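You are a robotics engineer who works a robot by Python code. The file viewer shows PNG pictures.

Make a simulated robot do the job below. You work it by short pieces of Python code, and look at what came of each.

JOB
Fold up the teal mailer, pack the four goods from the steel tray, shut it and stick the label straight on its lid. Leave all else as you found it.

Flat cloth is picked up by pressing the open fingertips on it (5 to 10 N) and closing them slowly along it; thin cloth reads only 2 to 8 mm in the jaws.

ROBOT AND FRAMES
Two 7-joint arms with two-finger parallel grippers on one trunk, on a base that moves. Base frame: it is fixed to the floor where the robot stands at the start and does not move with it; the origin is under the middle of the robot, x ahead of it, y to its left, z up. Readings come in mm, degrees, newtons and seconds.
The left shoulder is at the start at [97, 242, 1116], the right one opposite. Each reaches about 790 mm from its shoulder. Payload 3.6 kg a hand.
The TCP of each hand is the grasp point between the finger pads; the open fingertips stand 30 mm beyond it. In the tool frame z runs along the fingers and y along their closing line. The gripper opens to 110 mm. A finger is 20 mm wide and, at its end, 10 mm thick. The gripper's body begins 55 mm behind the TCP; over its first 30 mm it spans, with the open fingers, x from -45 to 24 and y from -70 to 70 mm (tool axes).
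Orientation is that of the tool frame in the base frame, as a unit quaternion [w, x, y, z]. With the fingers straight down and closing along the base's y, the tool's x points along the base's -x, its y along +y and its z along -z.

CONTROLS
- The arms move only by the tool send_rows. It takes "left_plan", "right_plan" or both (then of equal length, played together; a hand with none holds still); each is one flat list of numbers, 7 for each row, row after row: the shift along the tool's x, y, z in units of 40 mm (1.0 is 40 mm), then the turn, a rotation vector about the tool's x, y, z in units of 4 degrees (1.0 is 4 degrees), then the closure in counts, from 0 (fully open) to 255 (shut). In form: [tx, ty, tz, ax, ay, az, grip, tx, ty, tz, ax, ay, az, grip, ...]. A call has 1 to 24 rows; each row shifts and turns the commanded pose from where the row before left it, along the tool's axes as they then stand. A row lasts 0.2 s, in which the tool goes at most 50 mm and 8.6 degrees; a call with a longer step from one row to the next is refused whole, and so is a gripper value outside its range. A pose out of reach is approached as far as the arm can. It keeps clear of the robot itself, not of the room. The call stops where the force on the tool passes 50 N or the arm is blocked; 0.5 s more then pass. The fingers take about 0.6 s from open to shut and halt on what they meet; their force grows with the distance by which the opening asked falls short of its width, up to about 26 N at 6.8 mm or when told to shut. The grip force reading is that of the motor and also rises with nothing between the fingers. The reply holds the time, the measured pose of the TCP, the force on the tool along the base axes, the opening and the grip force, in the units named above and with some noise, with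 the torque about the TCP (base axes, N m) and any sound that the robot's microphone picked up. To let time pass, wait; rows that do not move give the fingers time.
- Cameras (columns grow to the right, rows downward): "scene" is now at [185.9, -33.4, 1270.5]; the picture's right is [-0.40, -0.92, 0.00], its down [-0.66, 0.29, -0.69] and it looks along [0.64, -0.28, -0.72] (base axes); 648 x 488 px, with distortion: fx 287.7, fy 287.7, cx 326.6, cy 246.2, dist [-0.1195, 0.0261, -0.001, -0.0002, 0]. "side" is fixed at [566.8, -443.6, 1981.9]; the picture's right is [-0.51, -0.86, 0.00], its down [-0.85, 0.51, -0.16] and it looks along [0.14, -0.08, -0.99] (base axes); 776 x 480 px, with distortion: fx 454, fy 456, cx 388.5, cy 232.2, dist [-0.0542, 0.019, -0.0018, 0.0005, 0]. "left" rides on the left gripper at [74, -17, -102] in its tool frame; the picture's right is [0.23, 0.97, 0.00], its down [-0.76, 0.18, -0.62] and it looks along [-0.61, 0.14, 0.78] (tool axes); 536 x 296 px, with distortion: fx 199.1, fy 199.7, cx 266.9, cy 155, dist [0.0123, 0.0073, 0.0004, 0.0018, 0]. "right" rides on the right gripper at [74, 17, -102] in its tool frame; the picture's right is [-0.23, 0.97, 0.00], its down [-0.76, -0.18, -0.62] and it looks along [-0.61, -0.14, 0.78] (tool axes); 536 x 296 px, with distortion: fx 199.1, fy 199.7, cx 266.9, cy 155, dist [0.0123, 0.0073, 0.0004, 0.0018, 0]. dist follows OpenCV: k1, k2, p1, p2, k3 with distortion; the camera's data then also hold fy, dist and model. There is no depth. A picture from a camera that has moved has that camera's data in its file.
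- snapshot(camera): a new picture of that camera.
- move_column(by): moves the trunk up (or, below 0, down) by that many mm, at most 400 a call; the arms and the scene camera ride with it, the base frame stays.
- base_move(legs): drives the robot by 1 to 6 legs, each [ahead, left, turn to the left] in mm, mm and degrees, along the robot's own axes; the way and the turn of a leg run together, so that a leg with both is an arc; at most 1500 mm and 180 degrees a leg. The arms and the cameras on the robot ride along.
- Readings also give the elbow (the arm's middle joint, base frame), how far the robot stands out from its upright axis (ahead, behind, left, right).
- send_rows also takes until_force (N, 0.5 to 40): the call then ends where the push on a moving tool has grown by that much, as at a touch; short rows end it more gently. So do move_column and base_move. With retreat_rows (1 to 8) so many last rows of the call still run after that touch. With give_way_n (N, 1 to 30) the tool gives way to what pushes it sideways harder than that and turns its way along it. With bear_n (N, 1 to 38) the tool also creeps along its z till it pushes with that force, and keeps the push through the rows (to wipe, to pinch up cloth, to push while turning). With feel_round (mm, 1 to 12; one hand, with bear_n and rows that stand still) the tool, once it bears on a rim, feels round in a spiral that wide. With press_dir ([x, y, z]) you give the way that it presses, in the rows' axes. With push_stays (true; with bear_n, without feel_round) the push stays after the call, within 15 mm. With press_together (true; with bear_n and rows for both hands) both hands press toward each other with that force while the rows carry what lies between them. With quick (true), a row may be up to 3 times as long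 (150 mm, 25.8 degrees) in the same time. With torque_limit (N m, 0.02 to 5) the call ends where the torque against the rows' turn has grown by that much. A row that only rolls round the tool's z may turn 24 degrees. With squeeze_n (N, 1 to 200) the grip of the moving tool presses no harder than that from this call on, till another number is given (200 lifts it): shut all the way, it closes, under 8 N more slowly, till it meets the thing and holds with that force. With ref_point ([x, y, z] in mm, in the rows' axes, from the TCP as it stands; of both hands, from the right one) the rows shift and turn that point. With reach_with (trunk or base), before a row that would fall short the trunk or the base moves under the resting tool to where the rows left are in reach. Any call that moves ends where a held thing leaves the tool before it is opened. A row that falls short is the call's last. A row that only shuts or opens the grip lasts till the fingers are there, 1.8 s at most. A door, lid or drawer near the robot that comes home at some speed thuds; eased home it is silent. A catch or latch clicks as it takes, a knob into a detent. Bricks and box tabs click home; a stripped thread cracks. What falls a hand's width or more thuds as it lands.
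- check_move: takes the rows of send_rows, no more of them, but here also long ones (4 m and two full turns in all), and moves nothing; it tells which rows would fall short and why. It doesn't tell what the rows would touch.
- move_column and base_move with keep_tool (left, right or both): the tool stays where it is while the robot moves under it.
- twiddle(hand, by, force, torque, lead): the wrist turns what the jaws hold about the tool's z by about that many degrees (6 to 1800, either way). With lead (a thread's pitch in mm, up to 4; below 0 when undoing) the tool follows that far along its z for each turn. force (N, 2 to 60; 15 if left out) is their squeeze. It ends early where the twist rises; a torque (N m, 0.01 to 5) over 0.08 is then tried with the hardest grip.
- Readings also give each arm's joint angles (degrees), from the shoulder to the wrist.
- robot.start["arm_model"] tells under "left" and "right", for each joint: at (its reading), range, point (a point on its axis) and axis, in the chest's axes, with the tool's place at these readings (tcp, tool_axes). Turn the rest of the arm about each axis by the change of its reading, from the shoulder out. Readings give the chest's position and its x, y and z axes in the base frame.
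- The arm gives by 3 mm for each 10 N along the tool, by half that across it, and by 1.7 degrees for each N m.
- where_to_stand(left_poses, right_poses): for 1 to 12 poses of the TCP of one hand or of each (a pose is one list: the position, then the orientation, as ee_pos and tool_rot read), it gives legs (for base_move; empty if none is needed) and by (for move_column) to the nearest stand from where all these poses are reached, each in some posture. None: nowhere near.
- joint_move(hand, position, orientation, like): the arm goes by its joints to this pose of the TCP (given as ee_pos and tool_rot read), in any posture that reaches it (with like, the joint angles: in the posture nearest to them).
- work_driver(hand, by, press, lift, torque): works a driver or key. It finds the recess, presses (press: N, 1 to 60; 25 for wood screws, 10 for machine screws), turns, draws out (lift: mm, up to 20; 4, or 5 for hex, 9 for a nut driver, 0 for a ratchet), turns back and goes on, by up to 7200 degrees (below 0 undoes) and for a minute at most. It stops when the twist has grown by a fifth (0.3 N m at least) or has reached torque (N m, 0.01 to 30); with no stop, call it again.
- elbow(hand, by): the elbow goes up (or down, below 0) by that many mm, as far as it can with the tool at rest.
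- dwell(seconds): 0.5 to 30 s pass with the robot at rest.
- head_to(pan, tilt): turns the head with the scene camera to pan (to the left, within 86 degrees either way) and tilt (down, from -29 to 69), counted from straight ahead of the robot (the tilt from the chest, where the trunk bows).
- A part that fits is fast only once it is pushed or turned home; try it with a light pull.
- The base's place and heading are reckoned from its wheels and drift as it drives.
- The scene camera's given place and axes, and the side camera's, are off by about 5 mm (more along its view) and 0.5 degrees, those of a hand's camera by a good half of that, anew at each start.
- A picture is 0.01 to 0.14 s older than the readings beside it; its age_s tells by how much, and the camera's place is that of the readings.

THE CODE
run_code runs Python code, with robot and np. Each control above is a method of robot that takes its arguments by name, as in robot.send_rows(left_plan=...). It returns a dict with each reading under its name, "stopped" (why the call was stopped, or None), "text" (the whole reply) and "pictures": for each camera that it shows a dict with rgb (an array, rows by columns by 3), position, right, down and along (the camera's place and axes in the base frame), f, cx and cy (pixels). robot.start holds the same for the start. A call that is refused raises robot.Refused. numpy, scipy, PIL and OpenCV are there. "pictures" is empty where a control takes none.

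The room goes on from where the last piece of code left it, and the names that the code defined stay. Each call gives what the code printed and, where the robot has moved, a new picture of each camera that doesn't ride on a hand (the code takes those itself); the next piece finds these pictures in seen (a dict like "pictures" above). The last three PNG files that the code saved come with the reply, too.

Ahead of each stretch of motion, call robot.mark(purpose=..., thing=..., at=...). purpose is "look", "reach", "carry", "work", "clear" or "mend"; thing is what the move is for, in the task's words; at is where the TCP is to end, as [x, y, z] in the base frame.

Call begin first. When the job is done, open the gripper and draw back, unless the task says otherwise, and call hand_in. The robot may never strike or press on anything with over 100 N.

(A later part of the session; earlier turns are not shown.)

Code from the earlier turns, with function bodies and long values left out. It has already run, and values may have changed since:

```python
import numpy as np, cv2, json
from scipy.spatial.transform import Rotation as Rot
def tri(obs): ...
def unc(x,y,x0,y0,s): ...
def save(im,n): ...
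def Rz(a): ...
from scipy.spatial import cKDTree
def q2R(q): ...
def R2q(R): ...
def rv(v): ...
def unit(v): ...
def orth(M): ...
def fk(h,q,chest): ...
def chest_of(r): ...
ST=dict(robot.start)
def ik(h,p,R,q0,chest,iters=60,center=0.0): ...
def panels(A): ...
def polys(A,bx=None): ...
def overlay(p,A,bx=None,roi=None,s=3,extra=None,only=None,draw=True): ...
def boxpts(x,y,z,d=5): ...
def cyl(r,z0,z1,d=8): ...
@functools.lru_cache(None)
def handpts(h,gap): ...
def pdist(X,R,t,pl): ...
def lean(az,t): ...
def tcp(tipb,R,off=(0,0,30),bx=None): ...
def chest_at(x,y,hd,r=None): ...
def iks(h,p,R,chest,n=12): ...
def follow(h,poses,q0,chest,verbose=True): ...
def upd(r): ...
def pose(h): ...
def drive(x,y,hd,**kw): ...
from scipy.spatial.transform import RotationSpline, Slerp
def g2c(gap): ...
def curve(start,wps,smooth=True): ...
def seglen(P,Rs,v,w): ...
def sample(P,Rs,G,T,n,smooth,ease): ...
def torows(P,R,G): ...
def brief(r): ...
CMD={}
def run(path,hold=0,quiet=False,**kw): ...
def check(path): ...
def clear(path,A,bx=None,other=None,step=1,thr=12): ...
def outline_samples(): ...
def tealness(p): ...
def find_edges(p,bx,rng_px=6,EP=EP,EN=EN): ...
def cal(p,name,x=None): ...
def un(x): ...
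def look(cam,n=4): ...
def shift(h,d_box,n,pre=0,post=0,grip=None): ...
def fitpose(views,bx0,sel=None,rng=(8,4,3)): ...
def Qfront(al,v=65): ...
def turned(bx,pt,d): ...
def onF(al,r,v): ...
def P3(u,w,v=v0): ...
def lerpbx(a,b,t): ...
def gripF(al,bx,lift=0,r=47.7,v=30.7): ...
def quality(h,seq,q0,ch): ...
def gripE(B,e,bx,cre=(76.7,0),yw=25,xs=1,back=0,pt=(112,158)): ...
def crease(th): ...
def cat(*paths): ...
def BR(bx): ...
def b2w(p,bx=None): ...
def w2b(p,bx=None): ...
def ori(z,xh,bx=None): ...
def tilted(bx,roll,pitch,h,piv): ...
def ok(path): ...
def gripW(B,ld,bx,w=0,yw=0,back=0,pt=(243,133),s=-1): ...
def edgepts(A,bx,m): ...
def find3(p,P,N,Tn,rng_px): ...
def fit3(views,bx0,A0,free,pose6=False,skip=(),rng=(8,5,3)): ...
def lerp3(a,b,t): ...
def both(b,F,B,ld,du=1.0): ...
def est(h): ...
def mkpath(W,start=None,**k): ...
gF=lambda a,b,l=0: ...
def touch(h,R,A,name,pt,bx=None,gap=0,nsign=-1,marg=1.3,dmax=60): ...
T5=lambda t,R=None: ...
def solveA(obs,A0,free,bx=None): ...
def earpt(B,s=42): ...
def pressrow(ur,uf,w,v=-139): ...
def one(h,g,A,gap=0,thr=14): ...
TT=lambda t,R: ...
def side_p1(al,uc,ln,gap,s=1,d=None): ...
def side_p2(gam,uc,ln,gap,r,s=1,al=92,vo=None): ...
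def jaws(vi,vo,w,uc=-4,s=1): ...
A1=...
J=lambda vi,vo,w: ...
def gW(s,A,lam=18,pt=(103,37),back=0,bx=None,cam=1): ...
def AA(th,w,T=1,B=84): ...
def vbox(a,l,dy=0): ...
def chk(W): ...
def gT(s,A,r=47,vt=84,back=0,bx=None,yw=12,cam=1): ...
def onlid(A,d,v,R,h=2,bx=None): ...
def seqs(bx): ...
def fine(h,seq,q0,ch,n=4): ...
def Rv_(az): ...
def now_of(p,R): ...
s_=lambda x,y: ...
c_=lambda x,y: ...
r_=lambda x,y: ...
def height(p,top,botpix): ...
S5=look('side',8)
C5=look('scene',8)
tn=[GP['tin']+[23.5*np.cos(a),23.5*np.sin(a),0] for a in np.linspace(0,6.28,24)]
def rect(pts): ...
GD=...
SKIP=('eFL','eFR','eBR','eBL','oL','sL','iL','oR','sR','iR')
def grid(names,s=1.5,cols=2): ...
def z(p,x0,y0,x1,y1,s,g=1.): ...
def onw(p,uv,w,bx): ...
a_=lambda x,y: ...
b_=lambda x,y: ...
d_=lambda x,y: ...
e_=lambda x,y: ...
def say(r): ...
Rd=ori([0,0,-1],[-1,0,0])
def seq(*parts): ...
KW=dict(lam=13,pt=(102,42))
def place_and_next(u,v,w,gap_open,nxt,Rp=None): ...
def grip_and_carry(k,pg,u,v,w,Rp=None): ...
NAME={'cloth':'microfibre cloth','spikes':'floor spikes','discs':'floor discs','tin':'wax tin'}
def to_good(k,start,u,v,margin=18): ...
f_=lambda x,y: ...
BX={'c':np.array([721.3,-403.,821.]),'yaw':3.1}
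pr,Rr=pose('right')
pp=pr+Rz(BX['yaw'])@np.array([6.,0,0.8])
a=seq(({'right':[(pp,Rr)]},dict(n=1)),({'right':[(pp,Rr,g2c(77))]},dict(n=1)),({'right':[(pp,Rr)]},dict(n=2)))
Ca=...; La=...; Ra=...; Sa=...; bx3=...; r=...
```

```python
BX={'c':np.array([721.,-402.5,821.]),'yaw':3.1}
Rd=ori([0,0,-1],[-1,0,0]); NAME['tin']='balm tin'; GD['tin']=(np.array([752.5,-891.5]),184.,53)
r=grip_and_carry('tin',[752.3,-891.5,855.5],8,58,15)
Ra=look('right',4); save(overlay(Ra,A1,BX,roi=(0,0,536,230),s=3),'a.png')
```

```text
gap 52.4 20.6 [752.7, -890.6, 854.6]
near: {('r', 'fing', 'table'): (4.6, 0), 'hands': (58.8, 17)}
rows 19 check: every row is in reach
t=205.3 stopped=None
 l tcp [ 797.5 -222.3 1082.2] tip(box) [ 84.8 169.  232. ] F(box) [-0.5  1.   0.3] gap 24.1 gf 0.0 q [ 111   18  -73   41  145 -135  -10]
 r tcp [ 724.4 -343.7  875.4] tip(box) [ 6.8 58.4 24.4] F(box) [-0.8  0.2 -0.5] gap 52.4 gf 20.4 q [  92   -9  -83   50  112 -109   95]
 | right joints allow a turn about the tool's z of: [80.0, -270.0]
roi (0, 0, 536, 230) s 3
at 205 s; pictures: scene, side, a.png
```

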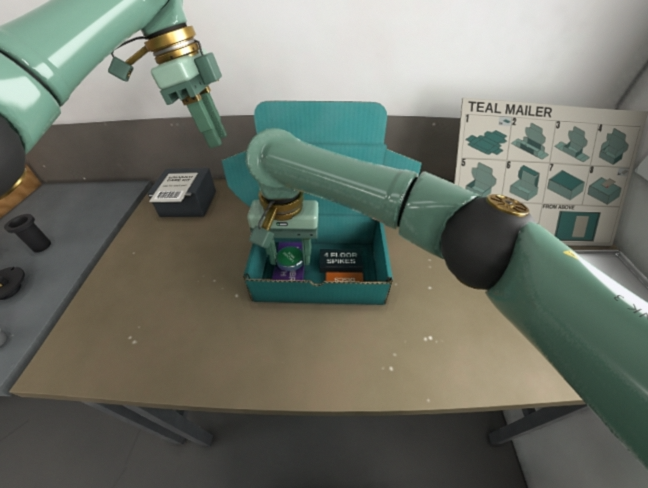

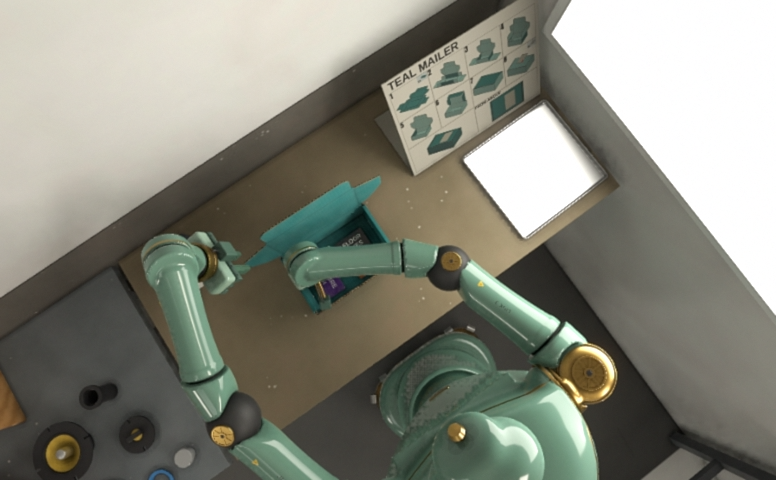

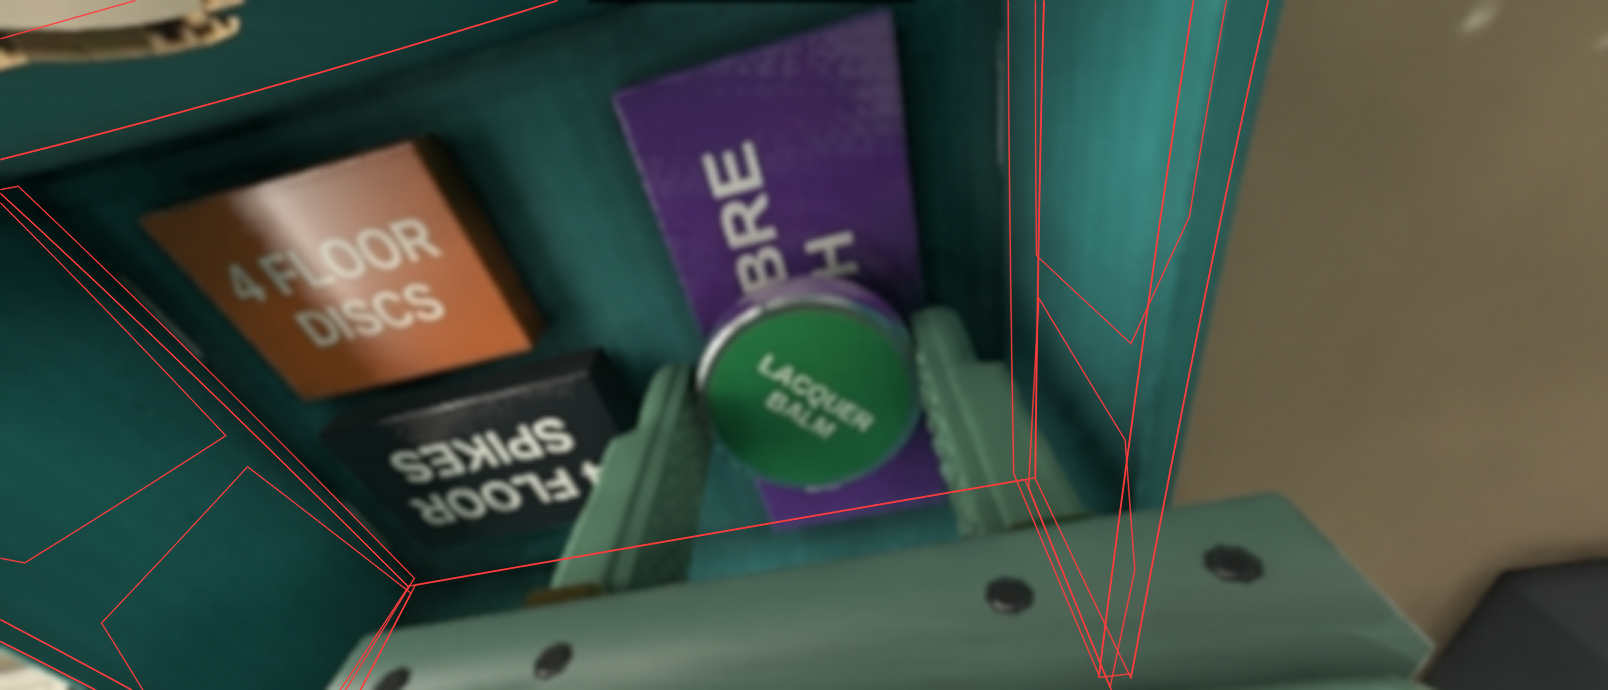

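```python
a,pp=place_and_next(7,58.5,14.2,62,None)
robot.mark(purpose='carry',thing='balm tin',at=[float(x) for x in pp])
r=run(a); say(r)
if not r['stopped'] and ST['right_finger_gap']>59:
    gr=gW(-1,A1,back=52,**KW); Rm=ori(lean(-90,6),[-0.7,-0.7,0])
    b=mkpath({'right':[(tcp([5,57,50],Rd),Rd),(tcp([-4,35,110],Rd),Rd),(tcp([12,-125,215],Rm),Rm,g2c(30)),(tcp([55,-163,232],gr[1]),Slerp([0,1],Rot.from_matrix([Rm,gr[1]]))(0.7).as_matrix()),(gr[0],gr[1],g2c(24))]},v=42,w=7)
    clear(b,A1,thr=20)
    if ok(b):
        robot.mark(purpose='reach',thing="mailer's lid wings",at=[float(x) for x in gr[0]])
        r=run(b); say(r); print(ST['right_elbow'],ST['left_elbow'])
        Sa=look('side',8); Ca=look('scene',8); La=look('left',8); Ra=look('right',8)
        A3,bx3=fit3([Sa,Ca,La,Ra],BX,A1,[],skip=SKIP)
        save(overlay(Ca,A1,BX,s=5),'a.png'); save(overlay(Ra,A1,BX,roi=(200,0,430,200),s=6),'b.png'); save(overlay(La,A1,BX,roi=(100,0,330,200),s=6),'c.png')
```

```text
t=206.3 stopped=None
 l tcp [ 797.6 -222.5 1082. ] tip(box) [ 84.9 168.8 231.8] F(box) [ 0.5  0.1 -0.3] gap 24.1 gf 0.0 q [ 111   18  -73   41  145 -135  -10]
 r tcp [ 725.4 -344.4  861.6] tip(box) [ 7.5 57.8 10.6] F(box) [ 0.1 -0.2 -0.3] gap 61.7 gf 0.0 q [  91   -9  -83   49  111 -108   94]
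 | left_mean force: [0.55, -0.07, 0.14]
 | right_mean force: [0.03, -0.08, -0.04]
 | right joints allow a turn about the tool's z of: [80.0, -270.0]
near: {('r', 'fing', 'base'): (10.5, 0), ('r', 'fing', 'eFL'): (15.3, 0), ('r', 'fing', 'eBL'): (14.9, 0), ('r', 'fing', 'oL'): (18.2, 0), ('r', 'fing', 'sL'): (10.8, 0), ('r', 'fing', 'iL'): (10.7, 0), ('r', 'fing', 'table'): (11.5, 0), ('r', 'body', 'eBL'): (19.9, 0), ('r', 'body', 'oL'): (19.6, 0), ('r', 'body', 'sL'): (14.1, 0), ('r', 'body', 'iL'): (14.1, 0), 'hands': (59.9, 2)}
rows 16 check: every row is in reach
t=210.4 stopped=None
 l tcp [ 797.7 -222.5 1081.9] tip(box) [ 85.  168.8 231.7] F(box) [-0.4 -0.4  0.4] gap 24.1 gf 0.0 q [ 111   18  -73   41  145 -135  -10]
 r tcp [ 821.7 -567.8 1077.9] tip(box) [  90.4 -163.6  227.7] F(box) [ 0.2 -1.  -0.5] gap 23.9 gf 0.1 q [ 104   13  -53   44  135 -147    4]
 | right joints allow a turn about the tool's z of: [190.0, -180.0]
[585.0, -717.1, 1150.6] [532.6, -116.3, 1175.6]
fit c [ 721.9 -402.4  821. ] yaw 3.4 [0.9 0.1 0.3] {} [39, 70, 37, 36] res 0.77
roi (205, 85, 436, 320) s 5
roi (200, 0, 430, 200) s 6
roi (100, 0, 330, 200) s 6
at 210 s; pictures: scene, side, a.png, b.png, c.png
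```

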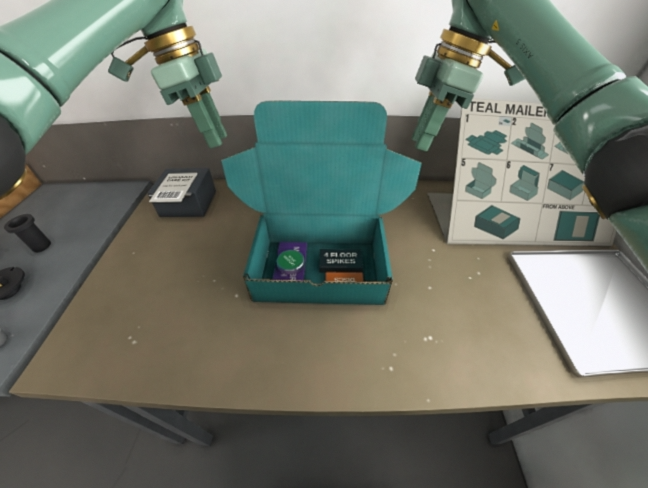

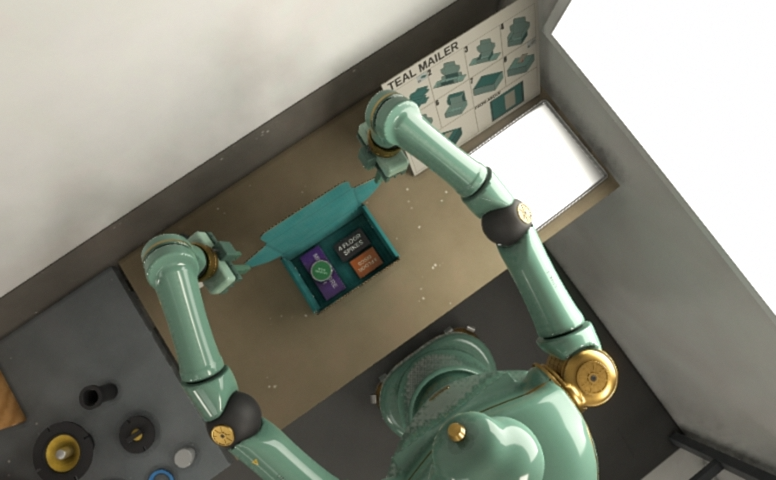

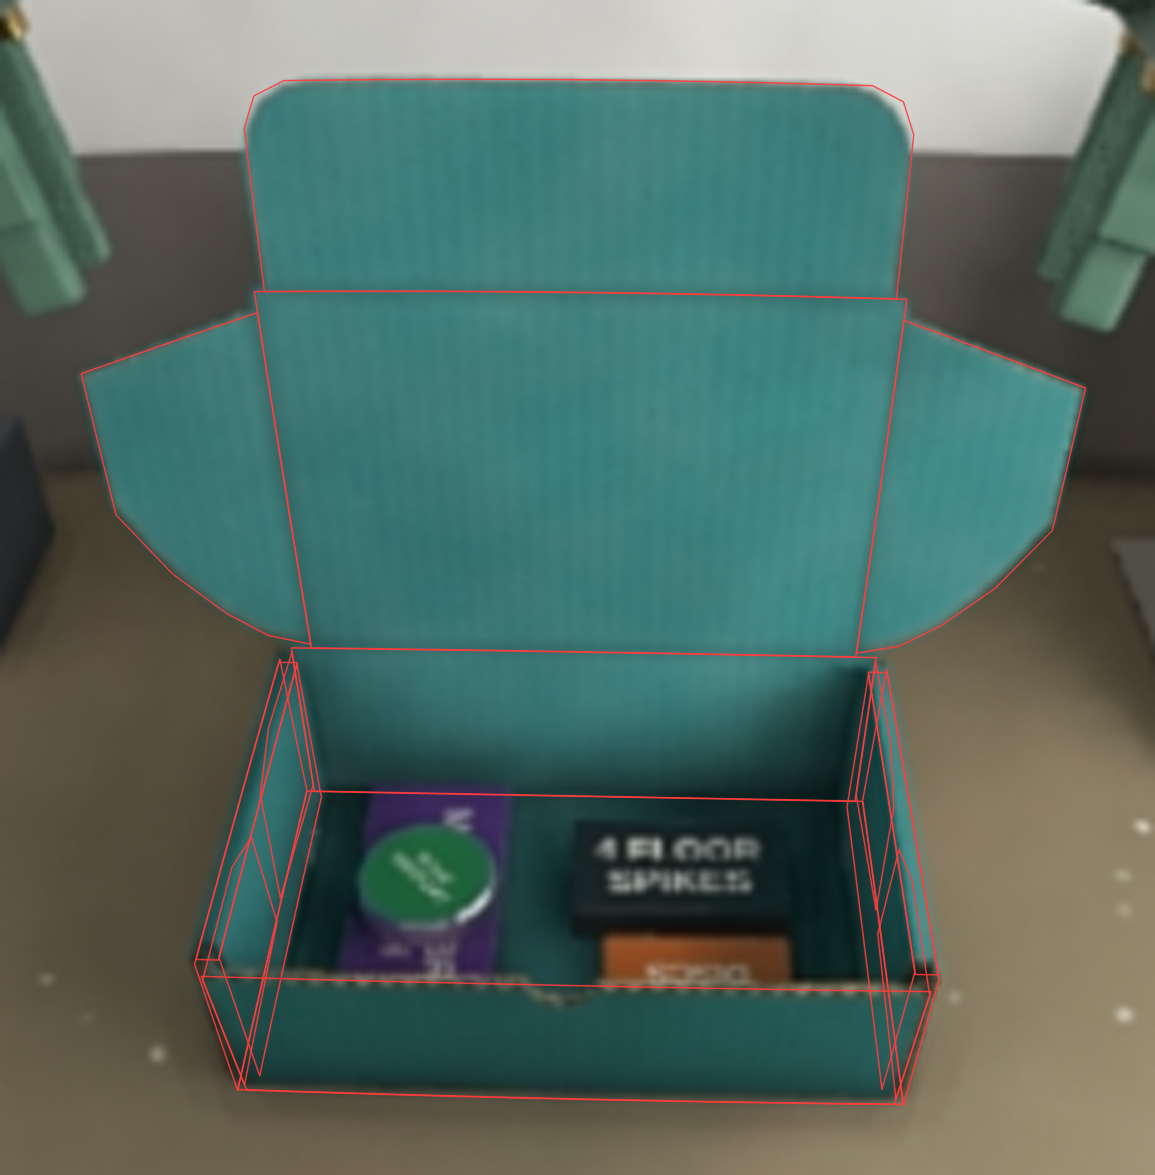

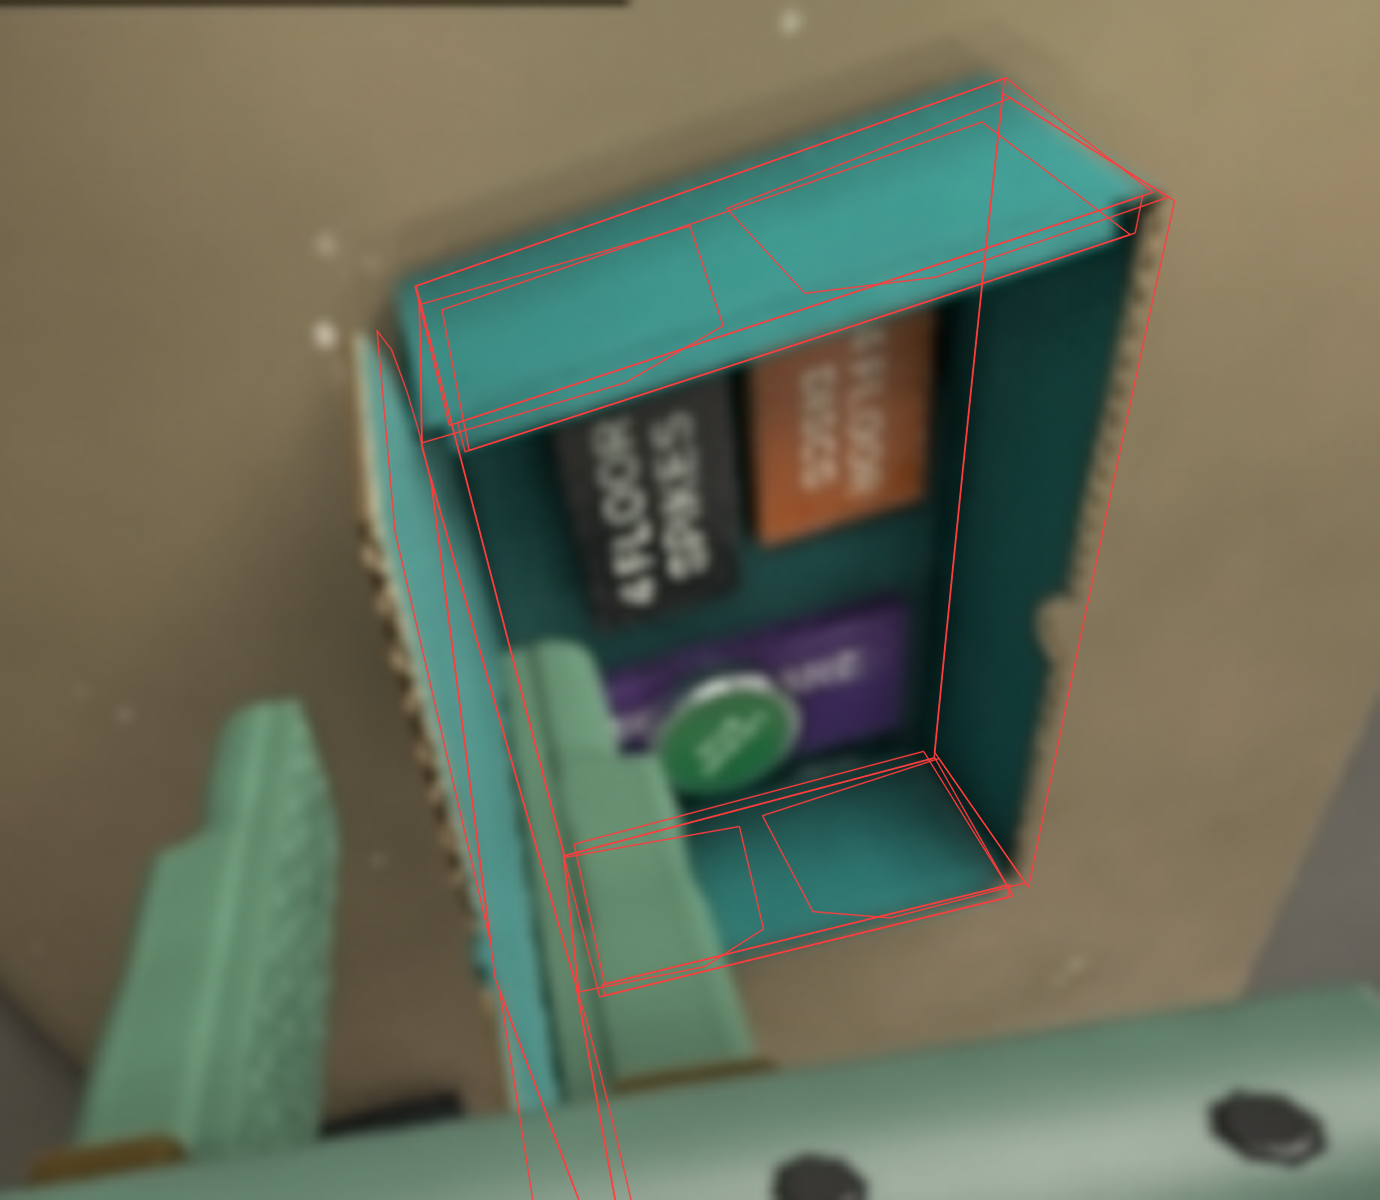

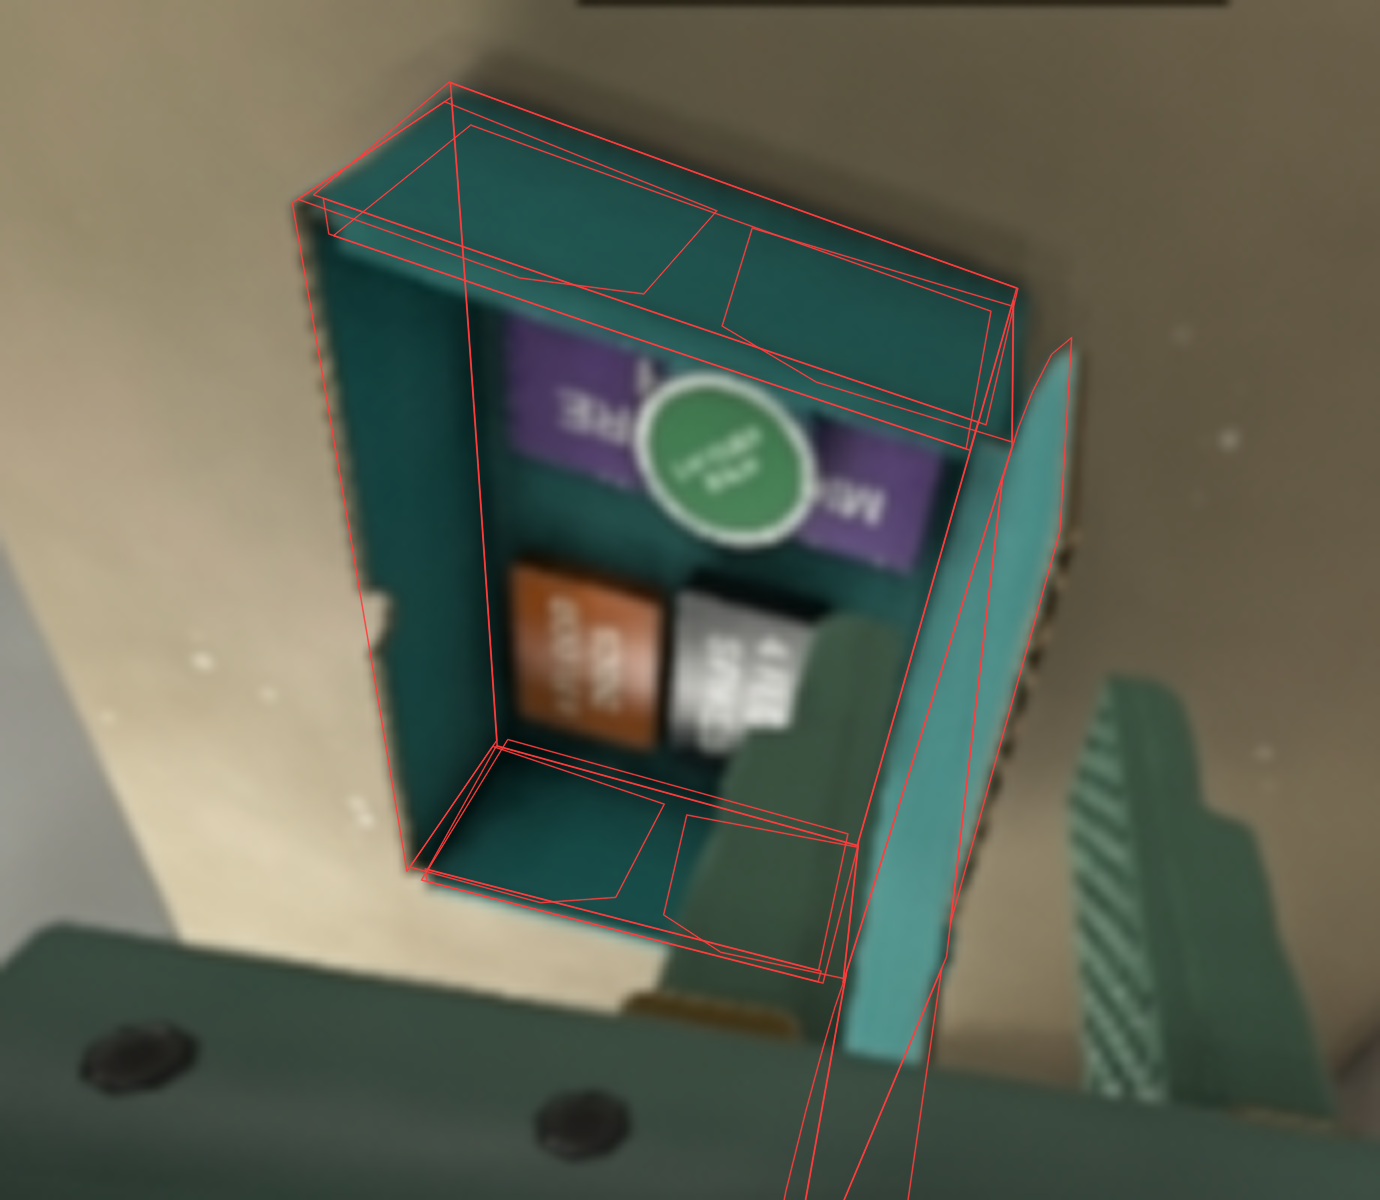

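```python
BX={'c':np.array([722.6,-402.4,821.]),'yaw':3.5}; Rd=ori([0,0,-1],[-1,0,0])
TH0=180-A1['B']-A1['lid']; print(TH0)
def both(Alist,**k): return {h:[gW(s,A,**dict(KW,**k)) for A in Alist] for h,s in(('left',1),('right',-1))}
Af=[AA(TH0,w) for w in(3,25,50,70)]+[AA(TH0-2,86),AA(84,94),AA(72,95),AA(60,95),AA(48,95)]
W=both(Af)
for h in W: print(h,chk({h:W[h]}))
for A in Af:
    Wk=both([A]); print(round(180-A['B']-A['lid']),A['wL'],end=' '); clear({h:([Wk[h][0][0]]*2,[Wk[h][0][1]]*2,[g2c(2.6)]*2) for h in Wk},A,thr=14)
g=both([A1]); g2=both([A1],back=14)
path=seq(({h:[g2[h][0]+(g2c(20),),g[h][0]+(g2c(14),)] for h in g},dict(n=4)),({h:[g[h][0]+(255,)] for h in g},dict(n=1)))
clear({h:tuple(x[:5] for x in path[h]) for h in path},A1,thr=8)
```

```text
92.71295678545238
left every row is in reach
right every row is in reach
93 3 near: {('l', 'fing', 'wL'): (1.5, 1), ('r', 'fing', 'wR'): (1.5, 1)}
93 25 near: {('l', 'fing', 'wL'): (1.5, 1), ('r', 'fing', 'wR'): (1.5, 1)}
93 50 near: {('l', 'fing', 'wL'): (1.5, 1), ('r', 'fing', 'wR'): (1.5, 1)}
93 70 near: {('l', 'fing', 'wL'): (1.5, 1), ('r', 'fing', 'wR'): (1.5, 1)}
91 86 near: {('l', 'fing', 'wL'): (1.5, 1), ('r', 'fing', 'wR'): (1.5, 1)}
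84 94 near: {('l', 'fing', 'wL'): (1.5, 1), ('l', 'body', 'T'): (11.9, 0), ('r', 'fing', 'wR'): (1.5, 1), ('r', 'body', 'T'): (11.9, 0)}
72 95 near: {('l', 'fing', 'wL'): (1.5, 1), ('l', 'body', 'T'): (11.7, 1), ('r', 'fing', 'wR'): (1.5, 1), ('r', 'body', 'T'): (11.7, 1)}
60 95 near: {('l', 'fing', 'wL'): (1.5, 1), ('l', 'body', 'T'): (11.7, 1), ('r', 'fing', 'wR'): (1.5, 1), ('r', 'body', 'T'): (11.7, 1)}
48 95 near: {('l', 'fing', 'wL'): (1.5, 1), ('l', 'body', 'T'): (11.7, 1), ('r', 'fing', 'wR'): (1.5, 1), ('r', 'body', 'T'): (11.7, 1)}
near: {('l', 'fing', 'wL'): (7.0, 4), ('r', 'fing', 'wR'): (7.0, 4)}
at 210 s; pictures: scene, side
```

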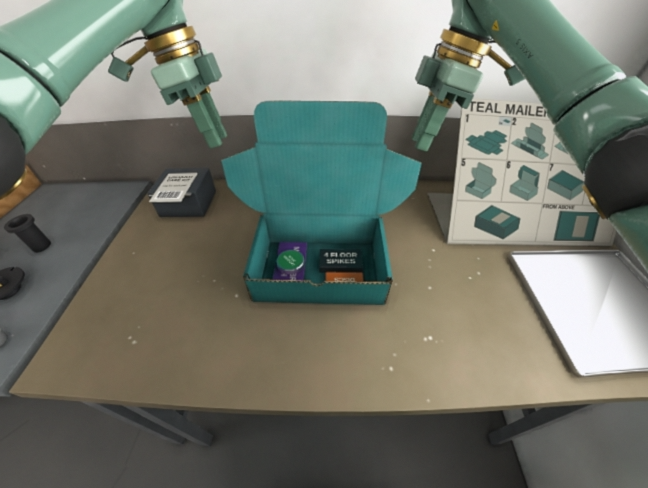

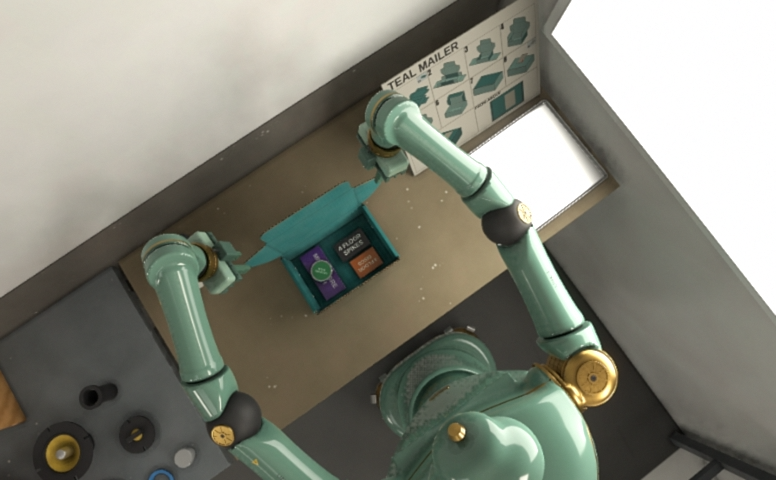

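```python
ctl,e=tri([(S5,(381.3,84.3)),(C5,(462,97.5))]); cbl,e2=tri([(S5,(414.3,174.5)),(C5,(447,241))]); print(ctl,e,cbl,e2)
F_,B_=handpts('right',3); X=np.vstack([F_,B_])@g['right'][0][1].T+g['right'][0][0]
dv=unit([np.sin(np.radians(4)),-np.cos(np.radians(4)),0])
CARD=np.array([cbl+(ctl-cbl)*a+dv*b for a in np.linspace(0,1,50) for b in np.linspace(0,300,50)])
dc=cKDTree(CARD).query(X)[0].min(); print('card gap',dc)
if dc>20 and ok(path):
    robot.mark(purpose='reach',thing="mailer's lid wings",at=[float(x) for x in g['right'][0][0]])
    r=run(path,hold=2); say(r)
    for h in g: print(h,'err(box)',(pose(h)[0]-g[h][0][0])@BR(BX),ST[h+'_wrist_torque'])
    La=look('left',6); Ra=look('right',6)
    save(np.hstack([overlay(La,A1,BX,roi=(170,0,370,200),s=4),overlay(Ra,A1,BX,roi=(170,0,370,200),s=4)]),'a.png')
```

```text
[ 968.8 -666.4 1082.8] [0.5, 0.5] [ 819.6 -674.4  828.9] [1.2, 1.2]
card gap 102.32076195974777
rows 5 check: every row is in reach
t=212.4 stopped=None
 l tcp [ 801.3 -238.9 1026.4] tip(box) [ 87.6 151.6 176.2] F(box) [0.9 0.5 0. ] gap 2.2 gf 26.2 q [ 104   19  -72   47  136 -126  -14]
 r tcp [ 820.2 -554.9 1028.6] tip(box) [  87.2 -151.5  178.4] F(box) [ 1.  -0.6  0.1] gap 1.8 gf 25.9 q [  97   14  -52   51  127 -140    1]
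 | left_mean force: [0.61, 0.5, 0.14]
 | right_mean force: [0.11, -0.31, 0.02]
 | left joints allow a turn about the tool's z of: [180.0, -200.0]
 | right joints allow a turn about the tool's z of: [200.0, -180.0]
left err(box) [-0.4  0.2 -0.2] [0.01, -0.09, 0.02]
right err(box) [-0.1  0.   2. ] [-0.05, -0.03, 0.03]
roi (170, 0, 370, 200) s 4
roi (170, 0, 370, 200) s 4
at 212 s; pictures: scene, side, a.png
```

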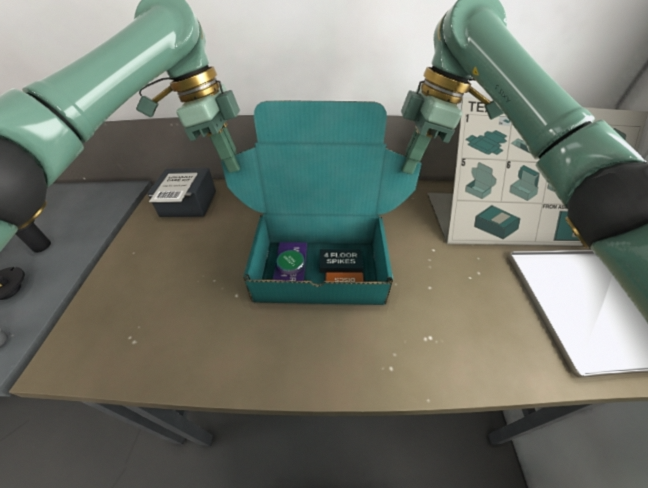

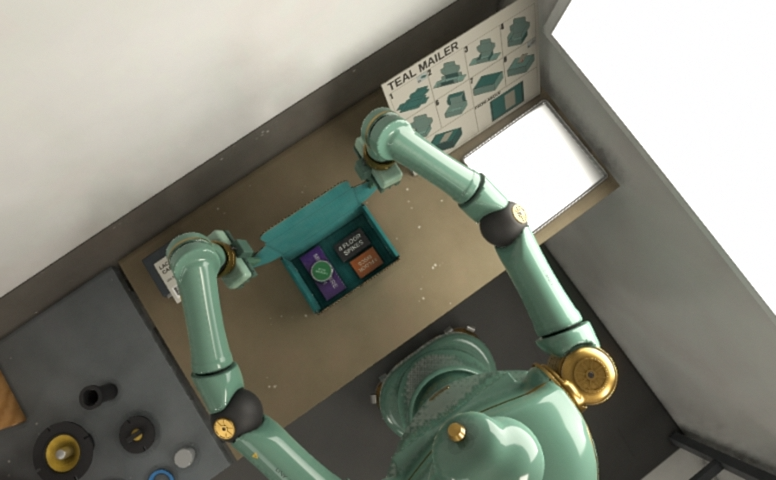

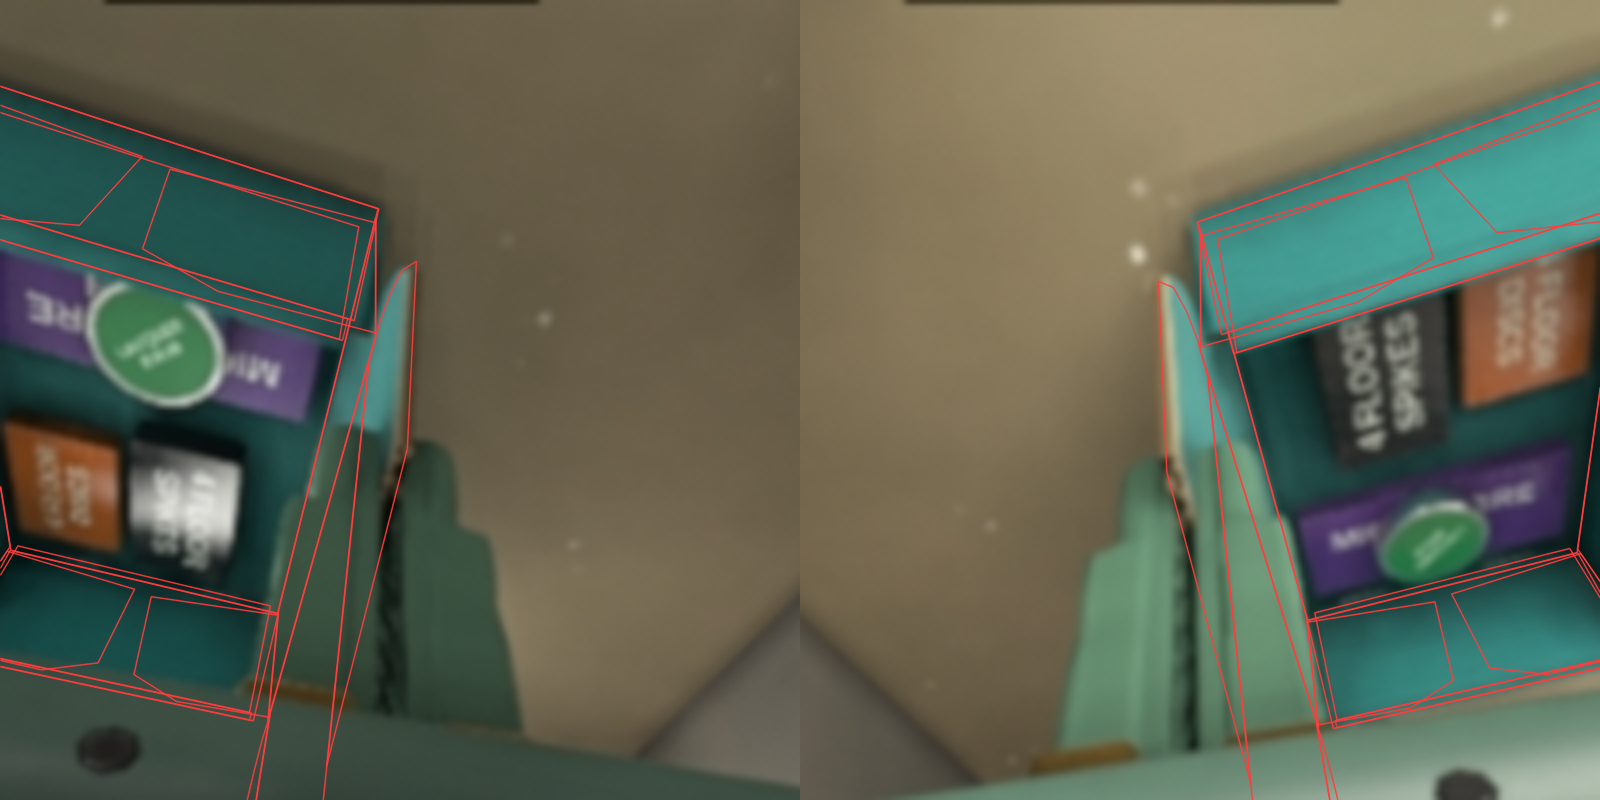

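```python
def pframe(name,A,bx=None):
    Rp,t,_=panels(A)[name]; bx=bx or BX; return b2w(t,bx),BR(bx)@Rp
def relto(h,name,A,bx=None):
    o,Rf=pframe(name,A,bx); p,R=pose(h); return Rf.T@(p-o),Rf.T@R
def follow_panel(rel,name,A,bx=None):
    o,Rf=pframe(name,A,bx); return o+Rf@rel[0],Rf@rel[1]
WN={'left':'wL','right':'wR'}
REL={h:relto(h,WN[h],A1) for h in WN}
As=[AA(TH0,w) for w in(15,30,45,60,72)]+[AA(TH0-1,83),AA(88,92)]
path=mkpath({h:[follow_panel(REL[h],WN[h],A) for A in As] for h in WN},v=30,w=7,sync=True)
if ok(path):
    robot.mark(purpose='work',thing="mailer's lid wings",at=[float(x) for x in path['right'][0][-1]])
    r=run(path); say(r)
    for h in WN: print(h,'err(box)',(pose(h)[0]-path[h][0][-1])@BR(BX),np.array(ST[h+'_wrist_torque'])@BR(BX)*100,ST[h+'_elbow'])
    La=look('left',6); Ra=look('right',6); Ca=look('scene',4)
    save(np.vstack([overlay(La,As[-1],BX,roi=(0,0,536,200),s=3),overlay(Ra,As[-1],BX,roi=(0,0,536,200),s=3)]),'a.png')
    save(overlay(Ca,As[-1],BX,s=5),'b.png')
```

```text
rows 14 check: every row is in reach
t=215.6 stopped=None
 l tcp [ 747.4 -291.3 1024.8] tip(box) [ 39.4 109.7 174.8] F(box) [-1.5 -1.9 -0.9] gap 2.2 gf 26.0 q [ 117   26  -95   88  122 -103   94]
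 r tcp [ 760.  -508.3 1027.4] tip(box) [  38.7 -108.2  177.4] F(box) [1.9 2.1 3.3] gap 1.8 gf 25.8 q [ 106   23  -79   86  119 -119  105]
 | left joints allow a turn about the tool's z of: [290.0, -110.0]
 | right joints allow a turn about the tool's z of: [100.0, -300.0]
left err(box) [0.5 2.  0.1] [ -5.4 -22.7 -24. ] [512.5, -75.5, 1192.1]
right err(box) [-0.3 -0.4  0.6] [-0.3 11.  16. ] [580.8, -760.5, 1147.0]
roi (0, 0, 536, 200) s 3
roi (0, 0, 536, 200) s 3
roi (228, 88, 407, 319) s 5
at 216 s; pictures: scene, side, a.png, b.png
```

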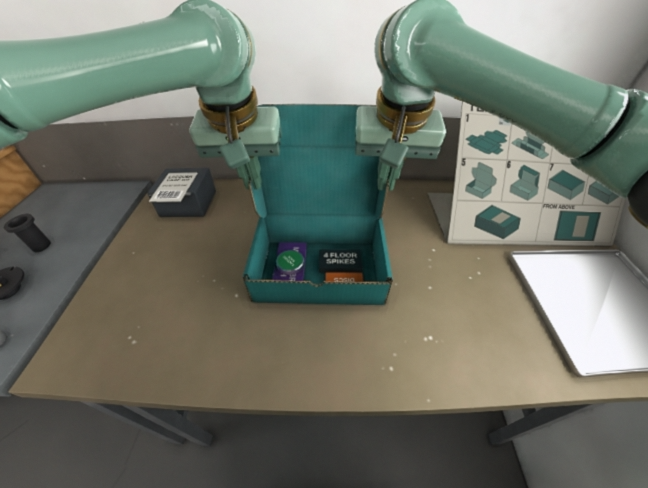

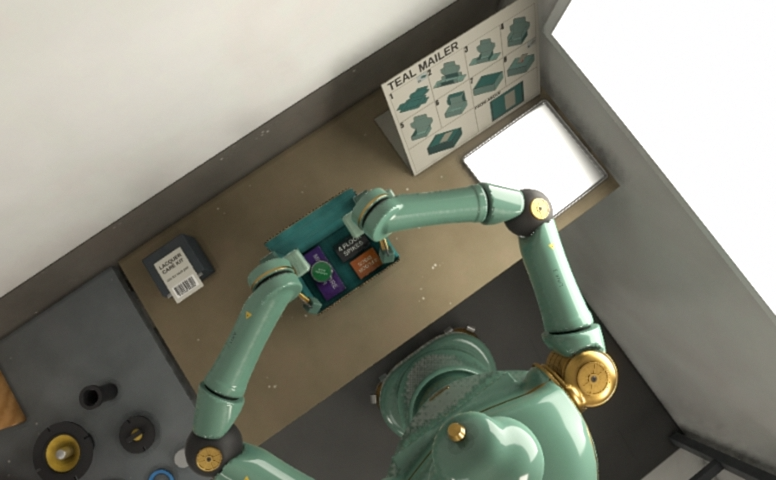

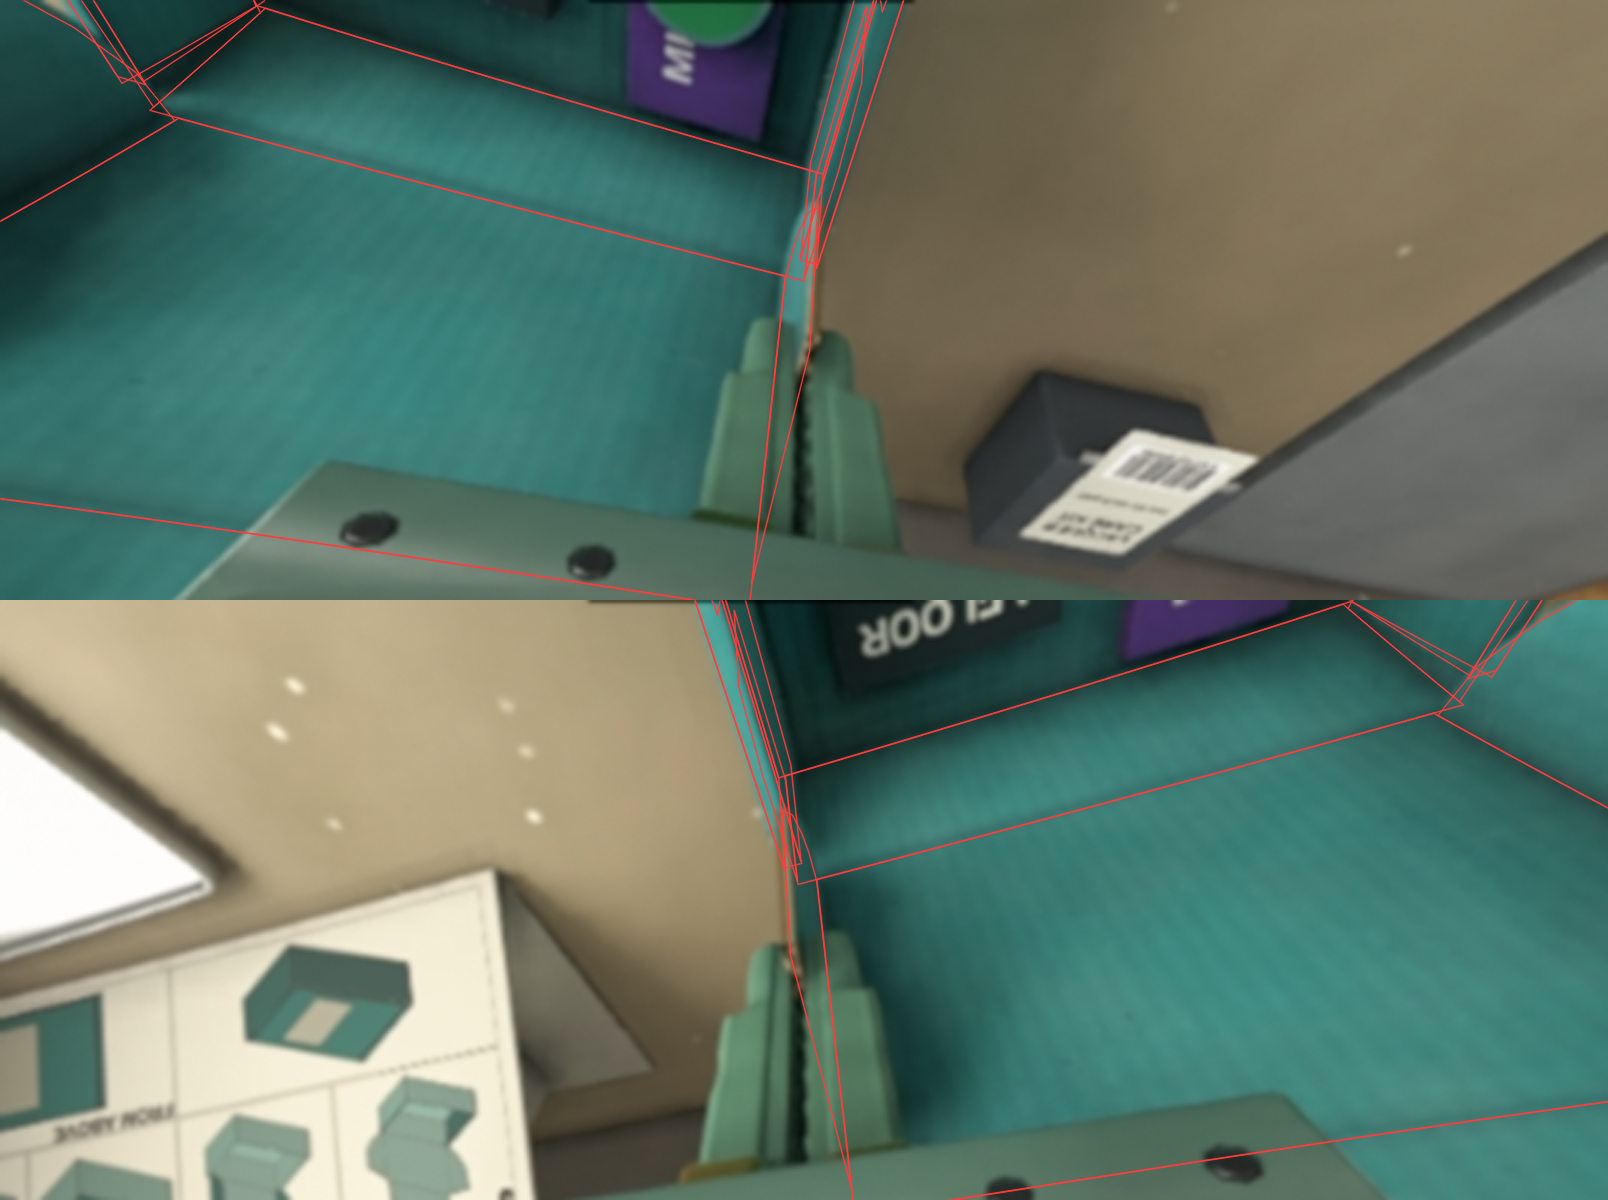

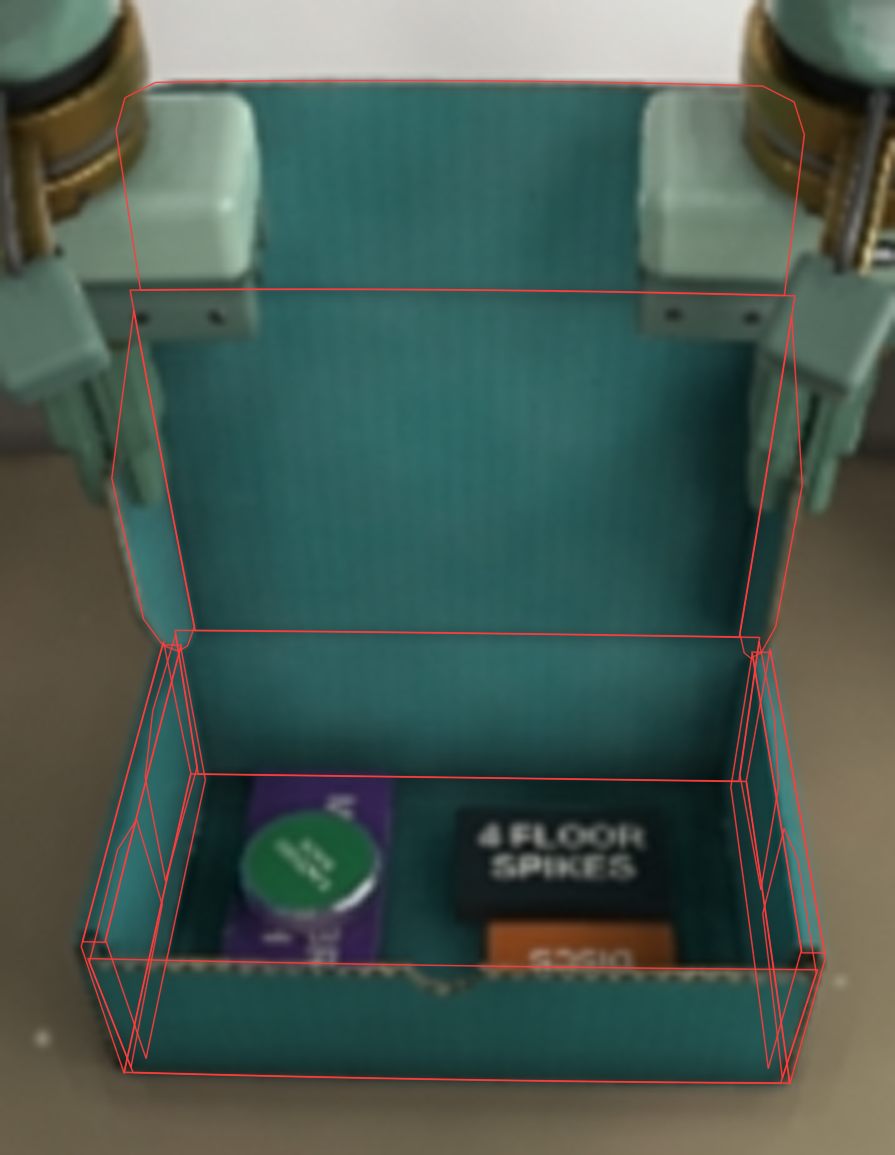

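```python
LaL=look('left',12); RaC=look('right',12)
As=[AA(82,96),AA(74,97),AA(65,97),AA(56,96),AA(47,95)]
stt={h:(CMD[h][0],CMD[h][1],255) for h in WN}
path=mkpath({h:[follow_panel(REL[h],WN[h],A) for A in As] for h in WN},v=25,w=5,sync=True,start=stt)
if ok(path):
    robot.mark(purpose='work',thing="mailer's lid",at=[float(x) for x in path['right'][0][-1]])
    r=run(path); say(r)
    for h in WN: print(h,'err(box)',(pose(h)[0]-path[h][0][-1])@BR(BX),np.array(ST[h+'_wrist_torque'])@BR(BX)*100,ST[h+'_elbow'])
    La=look('left',6); Ra=look('right',6); Ca=look('scene',4); Sa=look('side',4)
    save(np.vstack([overlay(La,As[-1],BX,roi=(0,0,536,200),s=3),overlay(Ra,As[-1],BX,roi=(0,0,536,200),s=3)]),'a.png')
    save(overlay(Ca,As[-1],BX,s=5),'b.png'); save(overlay(Sa,As[-1],BX,s=6),'c.png')
```

```text
rows 9 check: every row is in reach
t=217.7 stopped=None
 l tcp [ 675.8 -298.   961. ] tip(box) [-15.6 107.8 123. ] F(box) [ 0.4  0.6 -1.7] gap 1.9 gf 26.6 q [ 110   34 -109  131   64 -106  144]
 r tcp [ 687.9 -508.9  960.1] tip(box) [ -16.2 -104.7  122.4] F(box) [1.1 1.7 5.2] gap 1.8 gf 26.1 q [  96   31  -95  129   67 -121  144]
 | left joints allow a turn about the tool's z of: [340.0, -120.0]
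 | right joints allow a turn about the tool's z of: [110.0, -340.0]
left err(box) [0.1 2.2 3. ] [  7.2 -29.5  -2. ] [501.2, -39.0, 1150.2]
right err(box) [0.7 0.9 0.4] [-2.   0.1 10. ] [566.5, -800.6, 1087.1]
roi (0, 0, 536, 200) s 3
roi (0, 0, 536, 200) s 3
roi (222, 176, 411, 319) s 5
roi (264, 185, 414, 327) s 6
at 218 s; pictures: scene, side, a.png, b.png, c.png
```

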